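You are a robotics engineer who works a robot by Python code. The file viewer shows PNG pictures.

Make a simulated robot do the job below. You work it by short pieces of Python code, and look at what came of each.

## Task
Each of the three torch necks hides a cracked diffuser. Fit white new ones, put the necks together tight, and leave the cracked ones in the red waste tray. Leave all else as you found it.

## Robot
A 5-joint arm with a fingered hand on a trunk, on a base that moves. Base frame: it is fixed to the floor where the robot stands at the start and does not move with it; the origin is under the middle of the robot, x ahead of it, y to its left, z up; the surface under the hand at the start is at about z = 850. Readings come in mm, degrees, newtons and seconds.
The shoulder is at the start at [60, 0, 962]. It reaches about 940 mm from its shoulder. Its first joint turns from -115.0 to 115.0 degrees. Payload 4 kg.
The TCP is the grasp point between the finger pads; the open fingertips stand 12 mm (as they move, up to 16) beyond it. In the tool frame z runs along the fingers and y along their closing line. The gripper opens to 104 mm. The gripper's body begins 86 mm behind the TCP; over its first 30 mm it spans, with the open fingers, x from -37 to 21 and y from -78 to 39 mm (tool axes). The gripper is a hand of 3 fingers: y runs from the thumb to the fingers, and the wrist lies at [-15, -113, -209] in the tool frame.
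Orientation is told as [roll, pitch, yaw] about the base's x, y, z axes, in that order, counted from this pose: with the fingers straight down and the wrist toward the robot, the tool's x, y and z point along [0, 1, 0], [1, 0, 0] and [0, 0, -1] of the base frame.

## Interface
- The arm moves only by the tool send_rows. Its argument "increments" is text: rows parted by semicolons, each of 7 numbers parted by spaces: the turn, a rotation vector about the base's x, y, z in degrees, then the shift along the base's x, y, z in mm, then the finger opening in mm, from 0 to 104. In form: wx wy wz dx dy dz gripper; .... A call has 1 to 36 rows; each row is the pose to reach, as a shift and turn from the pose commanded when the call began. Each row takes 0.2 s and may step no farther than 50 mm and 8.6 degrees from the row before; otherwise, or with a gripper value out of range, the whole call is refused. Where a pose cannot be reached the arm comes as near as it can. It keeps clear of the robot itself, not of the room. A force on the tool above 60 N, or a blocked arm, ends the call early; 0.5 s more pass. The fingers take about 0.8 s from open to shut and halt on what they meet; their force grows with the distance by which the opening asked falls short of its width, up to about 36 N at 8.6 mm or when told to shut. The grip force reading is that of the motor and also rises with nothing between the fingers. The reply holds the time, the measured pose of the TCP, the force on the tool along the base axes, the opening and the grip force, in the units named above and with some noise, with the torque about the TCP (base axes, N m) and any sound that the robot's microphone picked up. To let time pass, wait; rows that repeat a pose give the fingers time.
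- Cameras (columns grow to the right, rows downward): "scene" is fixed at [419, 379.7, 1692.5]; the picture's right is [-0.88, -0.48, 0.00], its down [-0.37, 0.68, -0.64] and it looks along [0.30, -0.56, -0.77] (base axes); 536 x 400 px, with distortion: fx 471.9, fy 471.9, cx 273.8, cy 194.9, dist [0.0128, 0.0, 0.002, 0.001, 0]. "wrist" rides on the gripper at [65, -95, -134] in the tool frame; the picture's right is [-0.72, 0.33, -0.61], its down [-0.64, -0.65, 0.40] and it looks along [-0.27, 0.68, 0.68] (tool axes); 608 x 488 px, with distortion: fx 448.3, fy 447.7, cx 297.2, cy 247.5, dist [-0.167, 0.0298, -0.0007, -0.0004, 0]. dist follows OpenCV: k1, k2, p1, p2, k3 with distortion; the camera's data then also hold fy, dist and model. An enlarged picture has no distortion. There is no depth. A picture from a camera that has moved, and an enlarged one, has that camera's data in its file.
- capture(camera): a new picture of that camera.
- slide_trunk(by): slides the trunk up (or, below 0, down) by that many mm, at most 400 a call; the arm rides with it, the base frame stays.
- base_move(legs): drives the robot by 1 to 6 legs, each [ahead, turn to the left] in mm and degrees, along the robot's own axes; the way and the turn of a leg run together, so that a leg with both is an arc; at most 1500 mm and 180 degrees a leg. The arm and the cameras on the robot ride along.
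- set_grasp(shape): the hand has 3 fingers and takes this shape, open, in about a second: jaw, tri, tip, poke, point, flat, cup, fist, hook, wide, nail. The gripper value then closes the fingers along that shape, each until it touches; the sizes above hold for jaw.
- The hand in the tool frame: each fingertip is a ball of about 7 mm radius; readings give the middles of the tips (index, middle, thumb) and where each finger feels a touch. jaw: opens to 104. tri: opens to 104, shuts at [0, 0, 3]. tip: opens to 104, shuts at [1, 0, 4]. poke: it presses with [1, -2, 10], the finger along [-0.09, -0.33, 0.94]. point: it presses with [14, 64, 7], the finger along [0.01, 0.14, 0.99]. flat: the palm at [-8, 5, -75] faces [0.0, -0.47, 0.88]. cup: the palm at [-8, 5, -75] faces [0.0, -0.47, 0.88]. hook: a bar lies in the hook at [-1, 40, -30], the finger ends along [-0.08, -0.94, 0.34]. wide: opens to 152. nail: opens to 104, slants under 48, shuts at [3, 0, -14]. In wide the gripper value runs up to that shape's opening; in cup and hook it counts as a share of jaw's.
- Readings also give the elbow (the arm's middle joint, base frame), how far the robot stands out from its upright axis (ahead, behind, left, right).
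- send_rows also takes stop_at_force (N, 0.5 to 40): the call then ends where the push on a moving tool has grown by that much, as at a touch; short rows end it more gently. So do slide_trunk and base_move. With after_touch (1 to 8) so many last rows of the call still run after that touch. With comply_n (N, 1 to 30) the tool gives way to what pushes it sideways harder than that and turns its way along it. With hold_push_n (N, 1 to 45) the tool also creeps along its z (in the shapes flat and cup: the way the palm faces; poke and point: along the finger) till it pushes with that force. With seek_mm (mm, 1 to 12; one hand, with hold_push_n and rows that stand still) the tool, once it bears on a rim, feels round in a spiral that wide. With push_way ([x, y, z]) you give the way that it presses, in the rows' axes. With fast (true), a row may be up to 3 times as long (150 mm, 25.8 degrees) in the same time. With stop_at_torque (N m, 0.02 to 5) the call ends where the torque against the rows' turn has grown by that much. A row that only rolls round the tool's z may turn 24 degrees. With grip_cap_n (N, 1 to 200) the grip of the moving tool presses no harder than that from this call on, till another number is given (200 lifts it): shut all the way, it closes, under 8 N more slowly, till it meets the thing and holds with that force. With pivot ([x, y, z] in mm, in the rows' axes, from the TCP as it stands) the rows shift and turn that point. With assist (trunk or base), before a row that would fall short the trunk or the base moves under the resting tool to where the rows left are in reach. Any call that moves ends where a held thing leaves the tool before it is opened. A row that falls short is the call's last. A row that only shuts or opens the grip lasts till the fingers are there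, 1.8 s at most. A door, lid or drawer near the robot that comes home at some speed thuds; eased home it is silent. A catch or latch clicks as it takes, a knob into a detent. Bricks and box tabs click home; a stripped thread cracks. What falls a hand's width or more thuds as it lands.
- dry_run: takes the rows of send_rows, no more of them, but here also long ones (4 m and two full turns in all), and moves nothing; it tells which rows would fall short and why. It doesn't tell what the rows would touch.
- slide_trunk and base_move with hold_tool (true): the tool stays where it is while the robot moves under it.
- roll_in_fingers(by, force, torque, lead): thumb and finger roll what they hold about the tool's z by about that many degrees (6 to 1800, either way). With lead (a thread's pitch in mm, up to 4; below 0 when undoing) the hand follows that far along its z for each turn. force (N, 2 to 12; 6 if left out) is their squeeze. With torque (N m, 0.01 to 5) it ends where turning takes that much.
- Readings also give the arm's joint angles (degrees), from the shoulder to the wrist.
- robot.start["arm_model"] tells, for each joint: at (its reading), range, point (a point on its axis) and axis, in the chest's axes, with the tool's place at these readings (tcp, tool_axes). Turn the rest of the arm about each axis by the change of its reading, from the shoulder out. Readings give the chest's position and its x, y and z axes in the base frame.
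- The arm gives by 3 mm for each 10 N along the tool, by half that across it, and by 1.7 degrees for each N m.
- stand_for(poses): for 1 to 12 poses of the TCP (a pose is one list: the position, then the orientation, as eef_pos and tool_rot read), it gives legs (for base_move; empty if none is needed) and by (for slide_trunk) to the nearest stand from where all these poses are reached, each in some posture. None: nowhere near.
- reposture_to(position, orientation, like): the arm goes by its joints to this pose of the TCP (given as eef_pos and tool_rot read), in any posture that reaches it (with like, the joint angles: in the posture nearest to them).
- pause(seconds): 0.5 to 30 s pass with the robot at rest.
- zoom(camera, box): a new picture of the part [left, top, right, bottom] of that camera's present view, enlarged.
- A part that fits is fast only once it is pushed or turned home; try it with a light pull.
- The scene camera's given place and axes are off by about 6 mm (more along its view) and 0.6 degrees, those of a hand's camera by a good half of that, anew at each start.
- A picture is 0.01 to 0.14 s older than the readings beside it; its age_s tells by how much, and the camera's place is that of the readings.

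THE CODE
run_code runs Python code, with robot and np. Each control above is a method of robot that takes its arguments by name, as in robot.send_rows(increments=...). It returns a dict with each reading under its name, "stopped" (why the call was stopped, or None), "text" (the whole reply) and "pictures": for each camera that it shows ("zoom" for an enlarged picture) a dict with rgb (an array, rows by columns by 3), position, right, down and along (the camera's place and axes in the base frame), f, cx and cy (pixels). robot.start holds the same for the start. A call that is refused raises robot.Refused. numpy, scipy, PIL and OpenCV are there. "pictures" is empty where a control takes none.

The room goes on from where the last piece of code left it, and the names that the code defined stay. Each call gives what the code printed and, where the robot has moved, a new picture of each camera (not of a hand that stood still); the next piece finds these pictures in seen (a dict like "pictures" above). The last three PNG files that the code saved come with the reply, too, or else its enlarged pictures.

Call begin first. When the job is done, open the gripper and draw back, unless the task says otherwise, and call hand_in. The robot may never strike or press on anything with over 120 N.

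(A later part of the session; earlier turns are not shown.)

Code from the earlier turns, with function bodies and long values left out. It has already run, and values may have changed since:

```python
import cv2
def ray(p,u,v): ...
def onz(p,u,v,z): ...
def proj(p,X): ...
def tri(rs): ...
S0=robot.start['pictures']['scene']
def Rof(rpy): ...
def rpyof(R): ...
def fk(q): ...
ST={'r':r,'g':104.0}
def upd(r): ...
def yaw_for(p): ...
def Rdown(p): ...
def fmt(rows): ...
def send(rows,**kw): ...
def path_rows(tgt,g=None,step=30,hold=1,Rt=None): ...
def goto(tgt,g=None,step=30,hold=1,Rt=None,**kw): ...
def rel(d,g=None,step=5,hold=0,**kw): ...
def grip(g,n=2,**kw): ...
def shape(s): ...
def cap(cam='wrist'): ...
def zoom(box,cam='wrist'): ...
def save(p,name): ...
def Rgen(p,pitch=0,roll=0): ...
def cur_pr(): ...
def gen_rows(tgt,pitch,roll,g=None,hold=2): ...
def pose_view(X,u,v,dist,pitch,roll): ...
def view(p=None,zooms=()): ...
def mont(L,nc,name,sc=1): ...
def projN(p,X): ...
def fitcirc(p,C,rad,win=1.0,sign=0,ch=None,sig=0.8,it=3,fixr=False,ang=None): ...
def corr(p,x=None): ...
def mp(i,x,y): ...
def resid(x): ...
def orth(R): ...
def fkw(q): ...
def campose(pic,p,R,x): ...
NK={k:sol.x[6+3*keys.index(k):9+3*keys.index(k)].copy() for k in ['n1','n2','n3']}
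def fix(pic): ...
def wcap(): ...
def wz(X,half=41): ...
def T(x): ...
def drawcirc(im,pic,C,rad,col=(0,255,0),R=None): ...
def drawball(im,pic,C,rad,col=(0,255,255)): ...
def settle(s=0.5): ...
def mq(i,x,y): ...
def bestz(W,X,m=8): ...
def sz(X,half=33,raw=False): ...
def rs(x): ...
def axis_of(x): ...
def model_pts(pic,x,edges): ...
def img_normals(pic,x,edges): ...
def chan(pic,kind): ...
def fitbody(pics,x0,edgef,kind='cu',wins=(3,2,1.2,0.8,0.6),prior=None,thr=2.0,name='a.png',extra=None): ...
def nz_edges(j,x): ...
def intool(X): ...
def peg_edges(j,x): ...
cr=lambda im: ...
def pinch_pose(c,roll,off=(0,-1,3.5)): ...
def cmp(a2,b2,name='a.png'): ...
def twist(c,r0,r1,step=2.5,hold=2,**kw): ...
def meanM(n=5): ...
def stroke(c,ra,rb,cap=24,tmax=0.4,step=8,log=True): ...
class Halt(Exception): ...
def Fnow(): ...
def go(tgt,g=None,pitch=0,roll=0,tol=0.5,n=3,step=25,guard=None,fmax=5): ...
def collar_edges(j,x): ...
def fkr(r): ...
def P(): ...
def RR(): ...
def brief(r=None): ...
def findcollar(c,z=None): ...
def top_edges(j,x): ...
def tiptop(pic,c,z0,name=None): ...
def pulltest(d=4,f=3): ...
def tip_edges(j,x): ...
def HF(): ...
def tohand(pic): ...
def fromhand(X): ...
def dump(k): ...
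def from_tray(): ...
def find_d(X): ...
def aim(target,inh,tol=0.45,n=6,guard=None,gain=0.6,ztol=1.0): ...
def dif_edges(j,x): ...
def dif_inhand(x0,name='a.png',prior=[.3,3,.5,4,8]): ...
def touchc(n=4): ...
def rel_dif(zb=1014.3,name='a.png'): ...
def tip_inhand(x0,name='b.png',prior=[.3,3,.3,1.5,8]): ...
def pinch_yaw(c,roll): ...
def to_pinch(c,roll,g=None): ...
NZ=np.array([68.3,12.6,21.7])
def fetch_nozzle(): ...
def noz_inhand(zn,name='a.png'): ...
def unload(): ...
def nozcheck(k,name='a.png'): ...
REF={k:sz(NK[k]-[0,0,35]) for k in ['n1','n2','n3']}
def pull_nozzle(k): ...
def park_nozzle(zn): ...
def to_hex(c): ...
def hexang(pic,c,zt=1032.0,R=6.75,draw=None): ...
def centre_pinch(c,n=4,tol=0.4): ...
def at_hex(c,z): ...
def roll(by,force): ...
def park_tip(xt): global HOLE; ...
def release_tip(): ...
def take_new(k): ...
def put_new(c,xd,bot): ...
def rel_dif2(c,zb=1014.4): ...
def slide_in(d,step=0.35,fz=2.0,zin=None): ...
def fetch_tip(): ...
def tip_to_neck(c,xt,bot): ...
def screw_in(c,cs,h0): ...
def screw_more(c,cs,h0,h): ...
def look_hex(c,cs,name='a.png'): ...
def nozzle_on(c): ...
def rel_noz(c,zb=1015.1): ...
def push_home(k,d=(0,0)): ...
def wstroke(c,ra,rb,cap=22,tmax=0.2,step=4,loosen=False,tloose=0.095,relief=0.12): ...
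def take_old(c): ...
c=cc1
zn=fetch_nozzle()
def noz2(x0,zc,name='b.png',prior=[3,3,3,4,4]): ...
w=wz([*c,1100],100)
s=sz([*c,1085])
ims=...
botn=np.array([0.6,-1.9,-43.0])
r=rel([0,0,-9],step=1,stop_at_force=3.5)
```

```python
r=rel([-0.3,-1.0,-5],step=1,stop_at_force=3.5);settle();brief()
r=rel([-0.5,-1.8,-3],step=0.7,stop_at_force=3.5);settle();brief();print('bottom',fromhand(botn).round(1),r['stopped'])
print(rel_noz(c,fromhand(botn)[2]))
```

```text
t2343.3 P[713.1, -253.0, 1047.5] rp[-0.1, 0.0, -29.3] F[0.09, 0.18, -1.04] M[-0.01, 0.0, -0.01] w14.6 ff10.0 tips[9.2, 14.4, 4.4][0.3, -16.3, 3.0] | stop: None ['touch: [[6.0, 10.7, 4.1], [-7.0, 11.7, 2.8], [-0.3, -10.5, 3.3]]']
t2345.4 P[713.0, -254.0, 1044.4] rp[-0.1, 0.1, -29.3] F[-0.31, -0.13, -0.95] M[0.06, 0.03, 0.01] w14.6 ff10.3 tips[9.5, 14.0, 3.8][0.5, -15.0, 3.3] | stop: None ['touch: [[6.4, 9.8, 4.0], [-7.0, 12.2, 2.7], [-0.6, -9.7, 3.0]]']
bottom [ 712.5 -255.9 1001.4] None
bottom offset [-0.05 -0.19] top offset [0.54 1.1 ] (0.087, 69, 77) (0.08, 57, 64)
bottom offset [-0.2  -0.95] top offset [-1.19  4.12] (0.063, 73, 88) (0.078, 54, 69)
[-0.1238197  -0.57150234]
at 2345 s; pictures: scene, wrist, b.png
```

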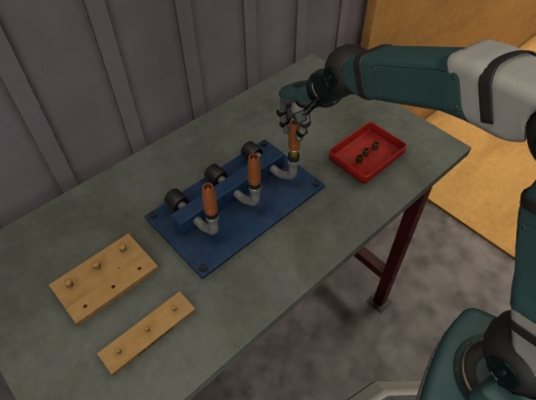

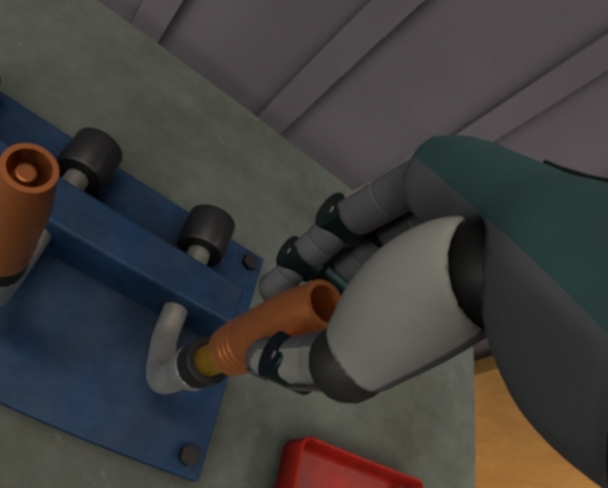

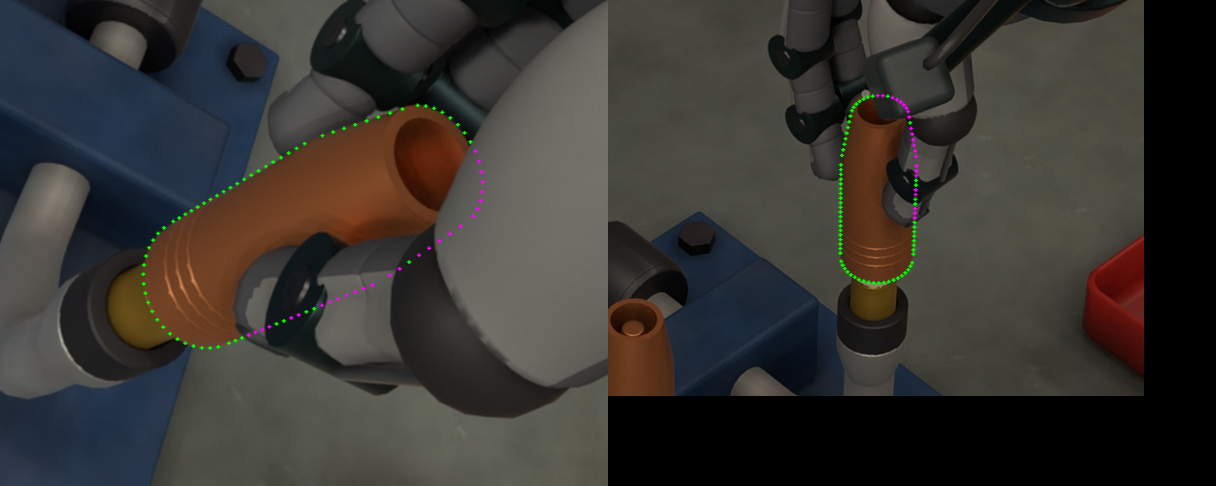

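```python
r=rel([0,-0.3,-18],step=1.2,stop_at_force=4);settle();brief();print('bottom',fromhand(botn).round(1),r['stopped'])
print(rel_noz(c,fromhand(botn)[2]))
```

```text
t2349.0 P[713.2, -254.1, 1033.6] rp[-0.2, 0.0, -29.2] F[0.05, 0.46, -0.25] M[0.04, -0.01, 0.04] w16.8 ff9.7 tips[8.9, 14.0, 4.4][1.2, -15.9, 2.5] | stop: None ['touch: [[7.0, 10.2, 3.7], [-6.5, 11.7, 2.7], [-0.1, -10.8, 2.8]]']
bottom [ 712.7 -256.2  990.6] stopped in row 13: the force on the tool changed by as much as was asked; the commanded pose now lies on the row's line, as far along as the tool got
bottom offset [-0.28  0.87] top offset [-0.23  0.72] (0.109, 64, 79) (0.088, 56, 62)
bottom offset [-0.45  0.51] top offset [-0.37 -0.21] (0.078, 57, 83) (0.086, 55, 63)
[-0.36386865  0.68869857]
at 2349 s; pictures: scene, wrist, b.png
```

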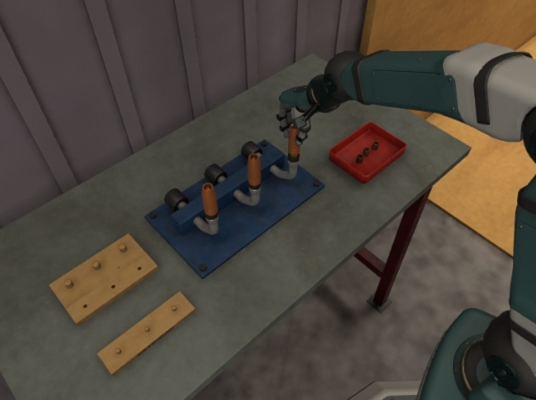

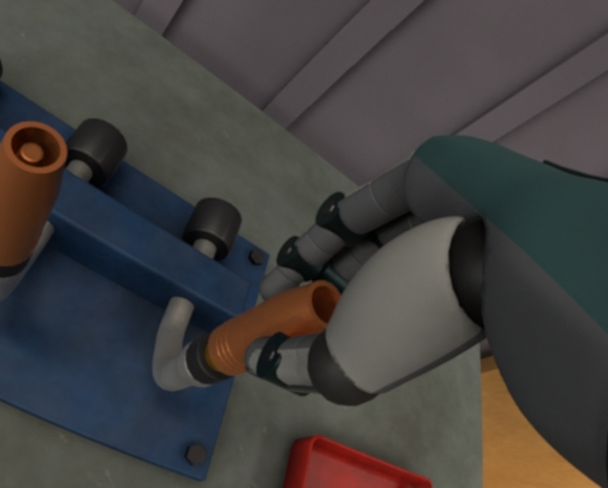

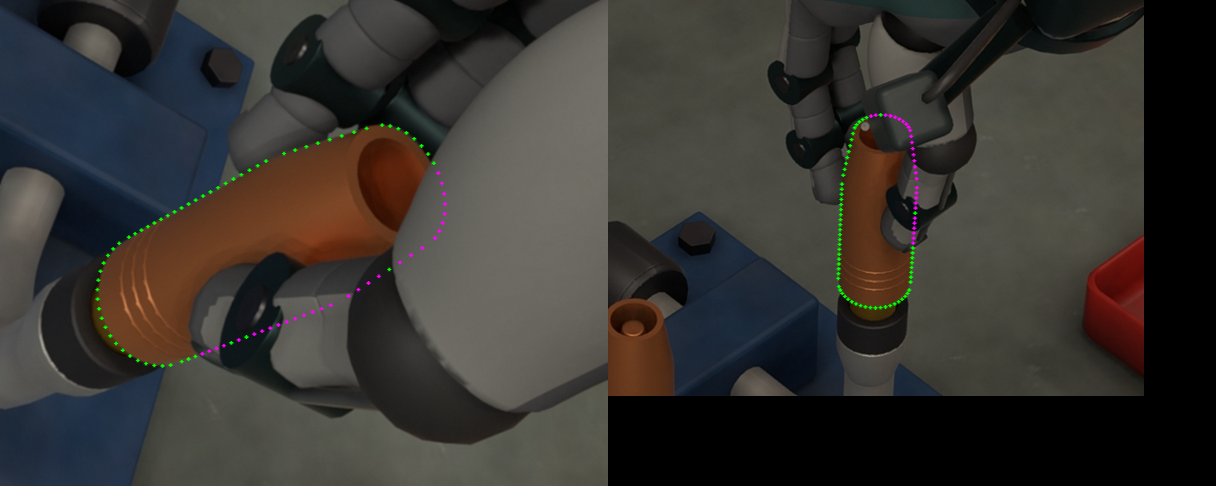

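```python
push_home('n1',(0,0))
```

```text
t2350.2 P[712.5, -253.8, 1032.9] rp[-0.2, 0.1, -29.2] F[0.08, 0.45, -0.98] M[0.03, -0.02, 0.03] w15.5 ff22.3 tips[8.9, 14.0, 4.4][1.4, -15.2, 3.4] | stop: None ['touch: [[7.2, 10.1, 3.7], [-7.5, 12.1, 3.0], [0.1, -10.8, 3.1]]']
t2354.9 P[712.1, -254.5, 1021.2] rp[-0.1, -0.4, -29.3] F[-1.6, 3.7, 18.5] M[0.01, -0.03, 0.03] w16.0 ff21.7 tips[9.3, 13.3, 4.2][1.4, -15.2, 3.4] | stop: None ['touch: [[7.3, 10.2, 4.9], [-7.8, 12.5, 1.0], [0.6, -10.8, 2.9]]', 'heard: snap']
bottom [ 711.5 -256.4  977.3] [-1.55  3.11 18.89]
t2358.5 P[713.0, -254.8, 1024.0] rp[-0.2, -0.0, -29.2] F[0.64, 3.02, 0.77] M[0.01, -0.02, 0.04] w16.0 ff21.8 tips[8.7, 12.9, 3.8][1.4, -15.2, 3.4] | stop: None ['touch: [[6.5, 10.2, 3.9], [-8.5, 12.6, 3.4], [0.5, -10.2, 2.8]]']
t2362.0 P[712.8, -255.0, 1023.3] rp[-0.1, -0.0, -29.3] F[0.23, -0.23, -0.05] M[0.0, 0.0, -0.01] w44.4 ff0.0 tips[8.8, 30.0, 3.6][0.5, -30.9, 3.6] | stop: None 
t2365.9 P[712.2, -255.9, 1098.1] rp[-0.2, 0.1, -29.3] F[-0.18, 0.26, -0.27] M[-0.01, 0.03, -0.01] w44.5 ff0.1 tips[8.8, 30.0, 3.6][0.5, -30.9, 3.6] | stop: None
at 2366 s; pictures: scene, wrist, a.png
```

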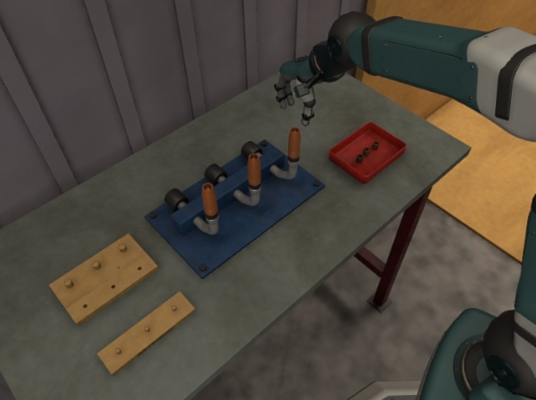

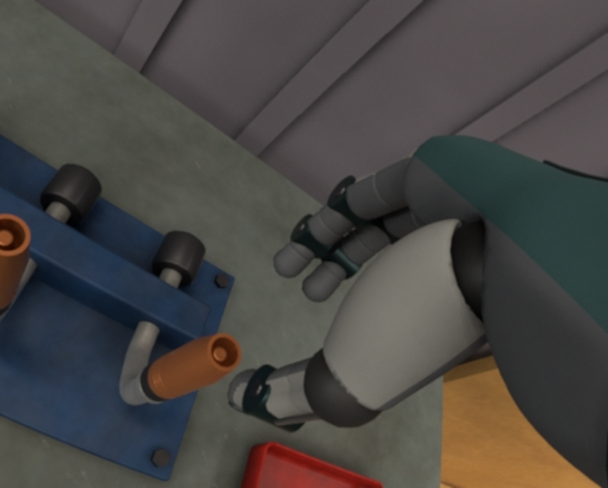

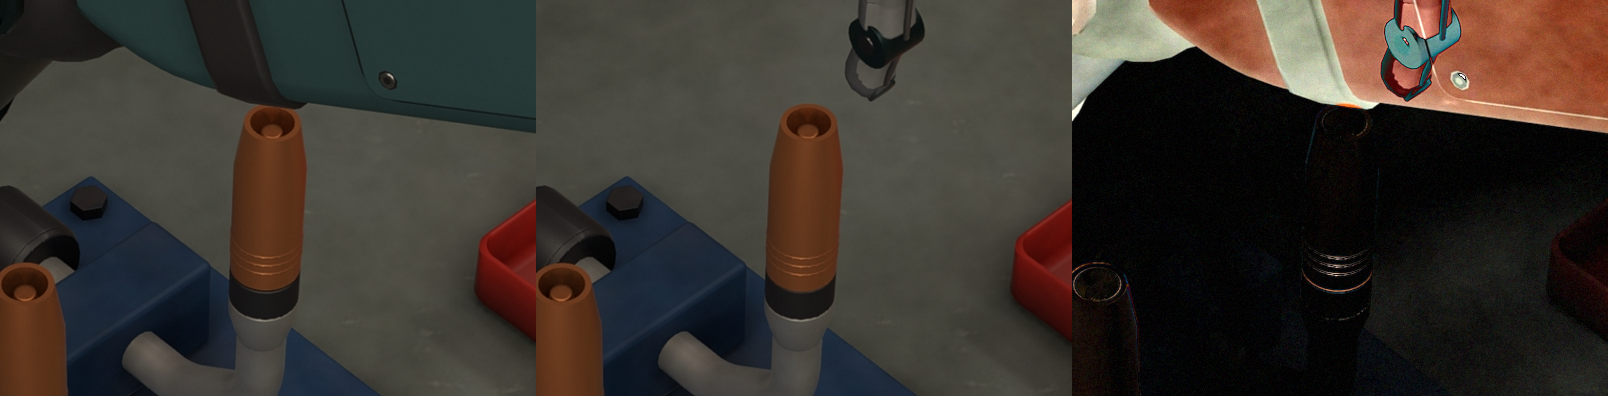

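```python
p=P();go([p[0],p[1],1170],n=0,step=20);grip(104,n=5)
go([660,-330,1230],n=0,step=20);settle();brief()
ims=[]
for k in ('n3','n2','n1'):
    s=sz(NK[k]-[0,0,35]);ims.append(s)
    out=[]
    for pic in (REF[k],s):
        x,info=fitbody([pic],[*NK[k],0,0],nz_edges,kind='red',prior=[.01,.01,5,.5,.5],name=None);out.append((x.round(2),info))
    print(k,out)
mont([REF['n3'],REF['n2'],REF['n1']]+ims,3,'a.png')
mont([sz([604,-453,860]),wz([604,-453,860],90)],2,'b.png')
sc=robot.capture(camera='scene')['pictures']['scene']['rgb']
s0=S0['rgb'] if isinstance(S0,dict) else S0
mont([cv2.resize(s0,None,fx=1.5,fy=1.5),cv2.resize(sc,None,fx=1.5,fy=1.5)],2,'c.png')
```

```text
t2375.3 P[660.1, -328.4, 1228.7] rp[0.2, -0.2, -39.4] F[0.02, 0.14, 0.04] M[0.02, 0.01, 0.01] w95.3 ff0.1 tips[8.5, 59.3, 2.2][-0.3, -59.0, 0.7] | stop: None 
n3 [(array([ 7.83600e+02, -4.83000e+01,  1.04805e+03,  4.60000e-01,
       -2.80000e-01]), (0.049, 83, 92)), (array([ 7.83110e+02, -4.83000e+01,  1.04865e+03,  2.70000e-01,
       -7.40000e-01]), (0.054, 88, 92))]
n2 [(array([ 7.47720e+02, -1.52050e+02,  1.04861e+03,  9.00000e-02,
       -2.50000e-01]), (0.041, 84, 92)), (array([ 7.47710e+02, -1.52050e+02,  1.04829e+03,  1.90000e-01,
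       -2.80000e-01]), (0.044, 92, 92))]
n1 [(array([ 7.12460e+02, -2.56370e+02,  1.04736e+03, -1.90000e-01,
        4.40000e-01]), (0.043, 85, 92)), (array([ 7.12460e+02, -2.56370e+02,  1.04719e+03, -1.00000e-01,
        2.70000e-01]), (0.041, 86, 92))]
at 2379 s; pictures: scene, wrist, a.png, b.png, c.png
```

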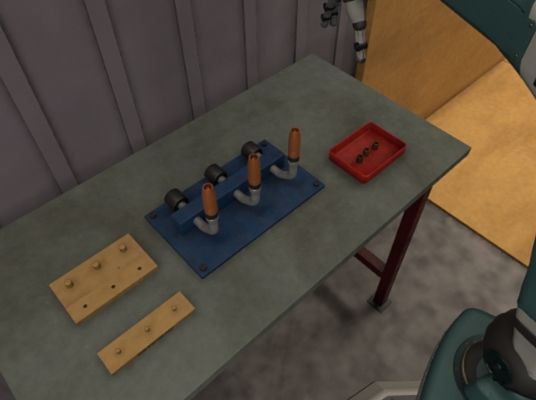

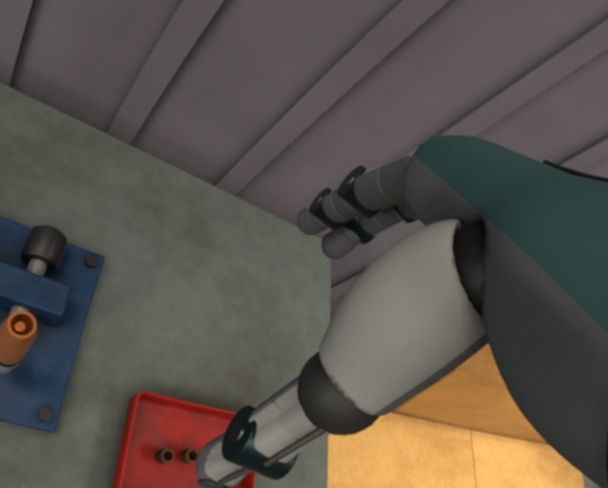

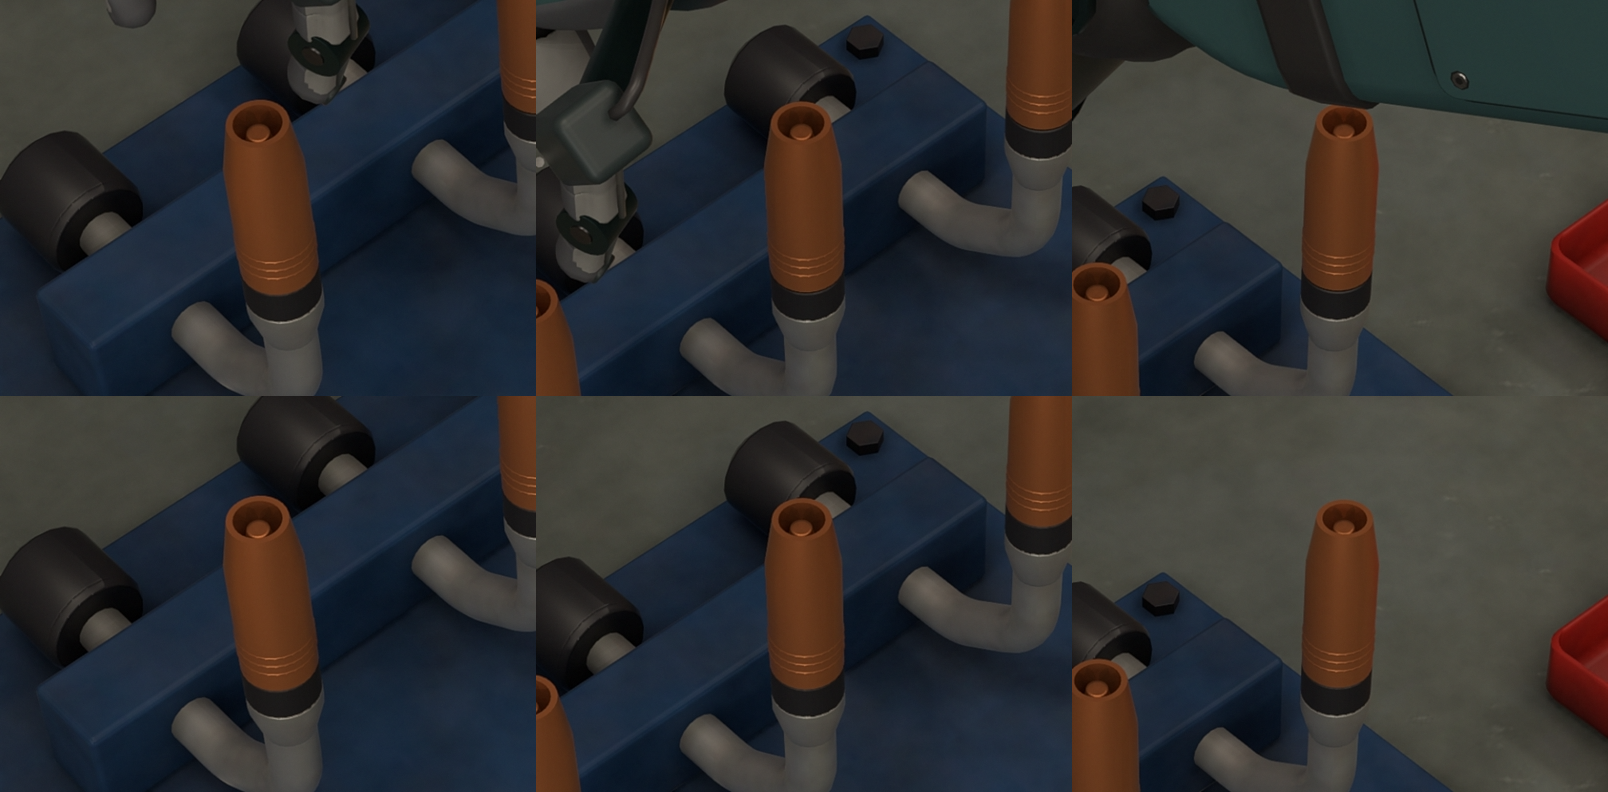

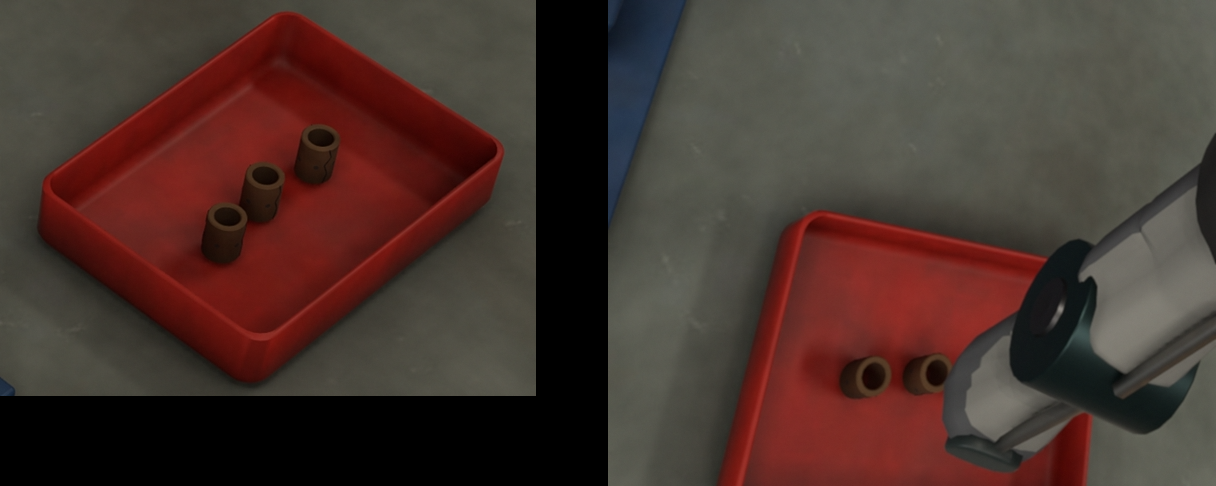

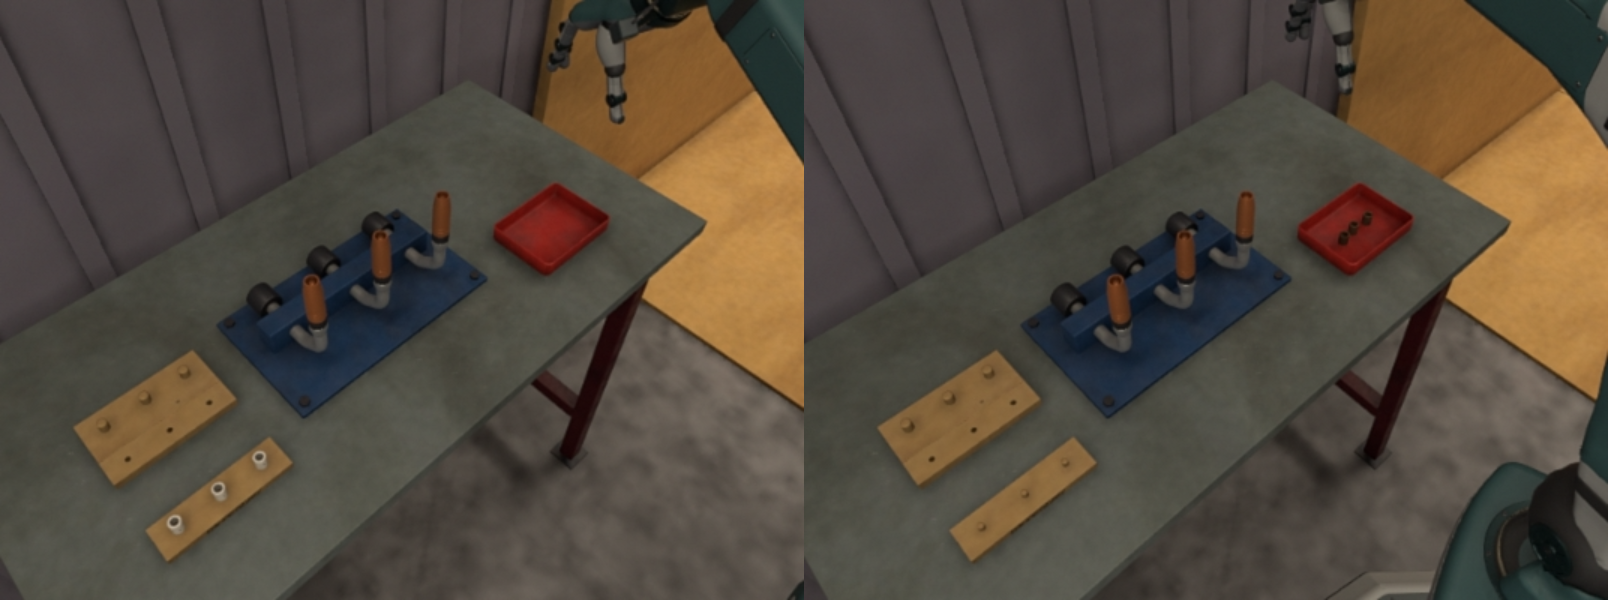

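Request:
hand_in()

```text
Handed in.
```

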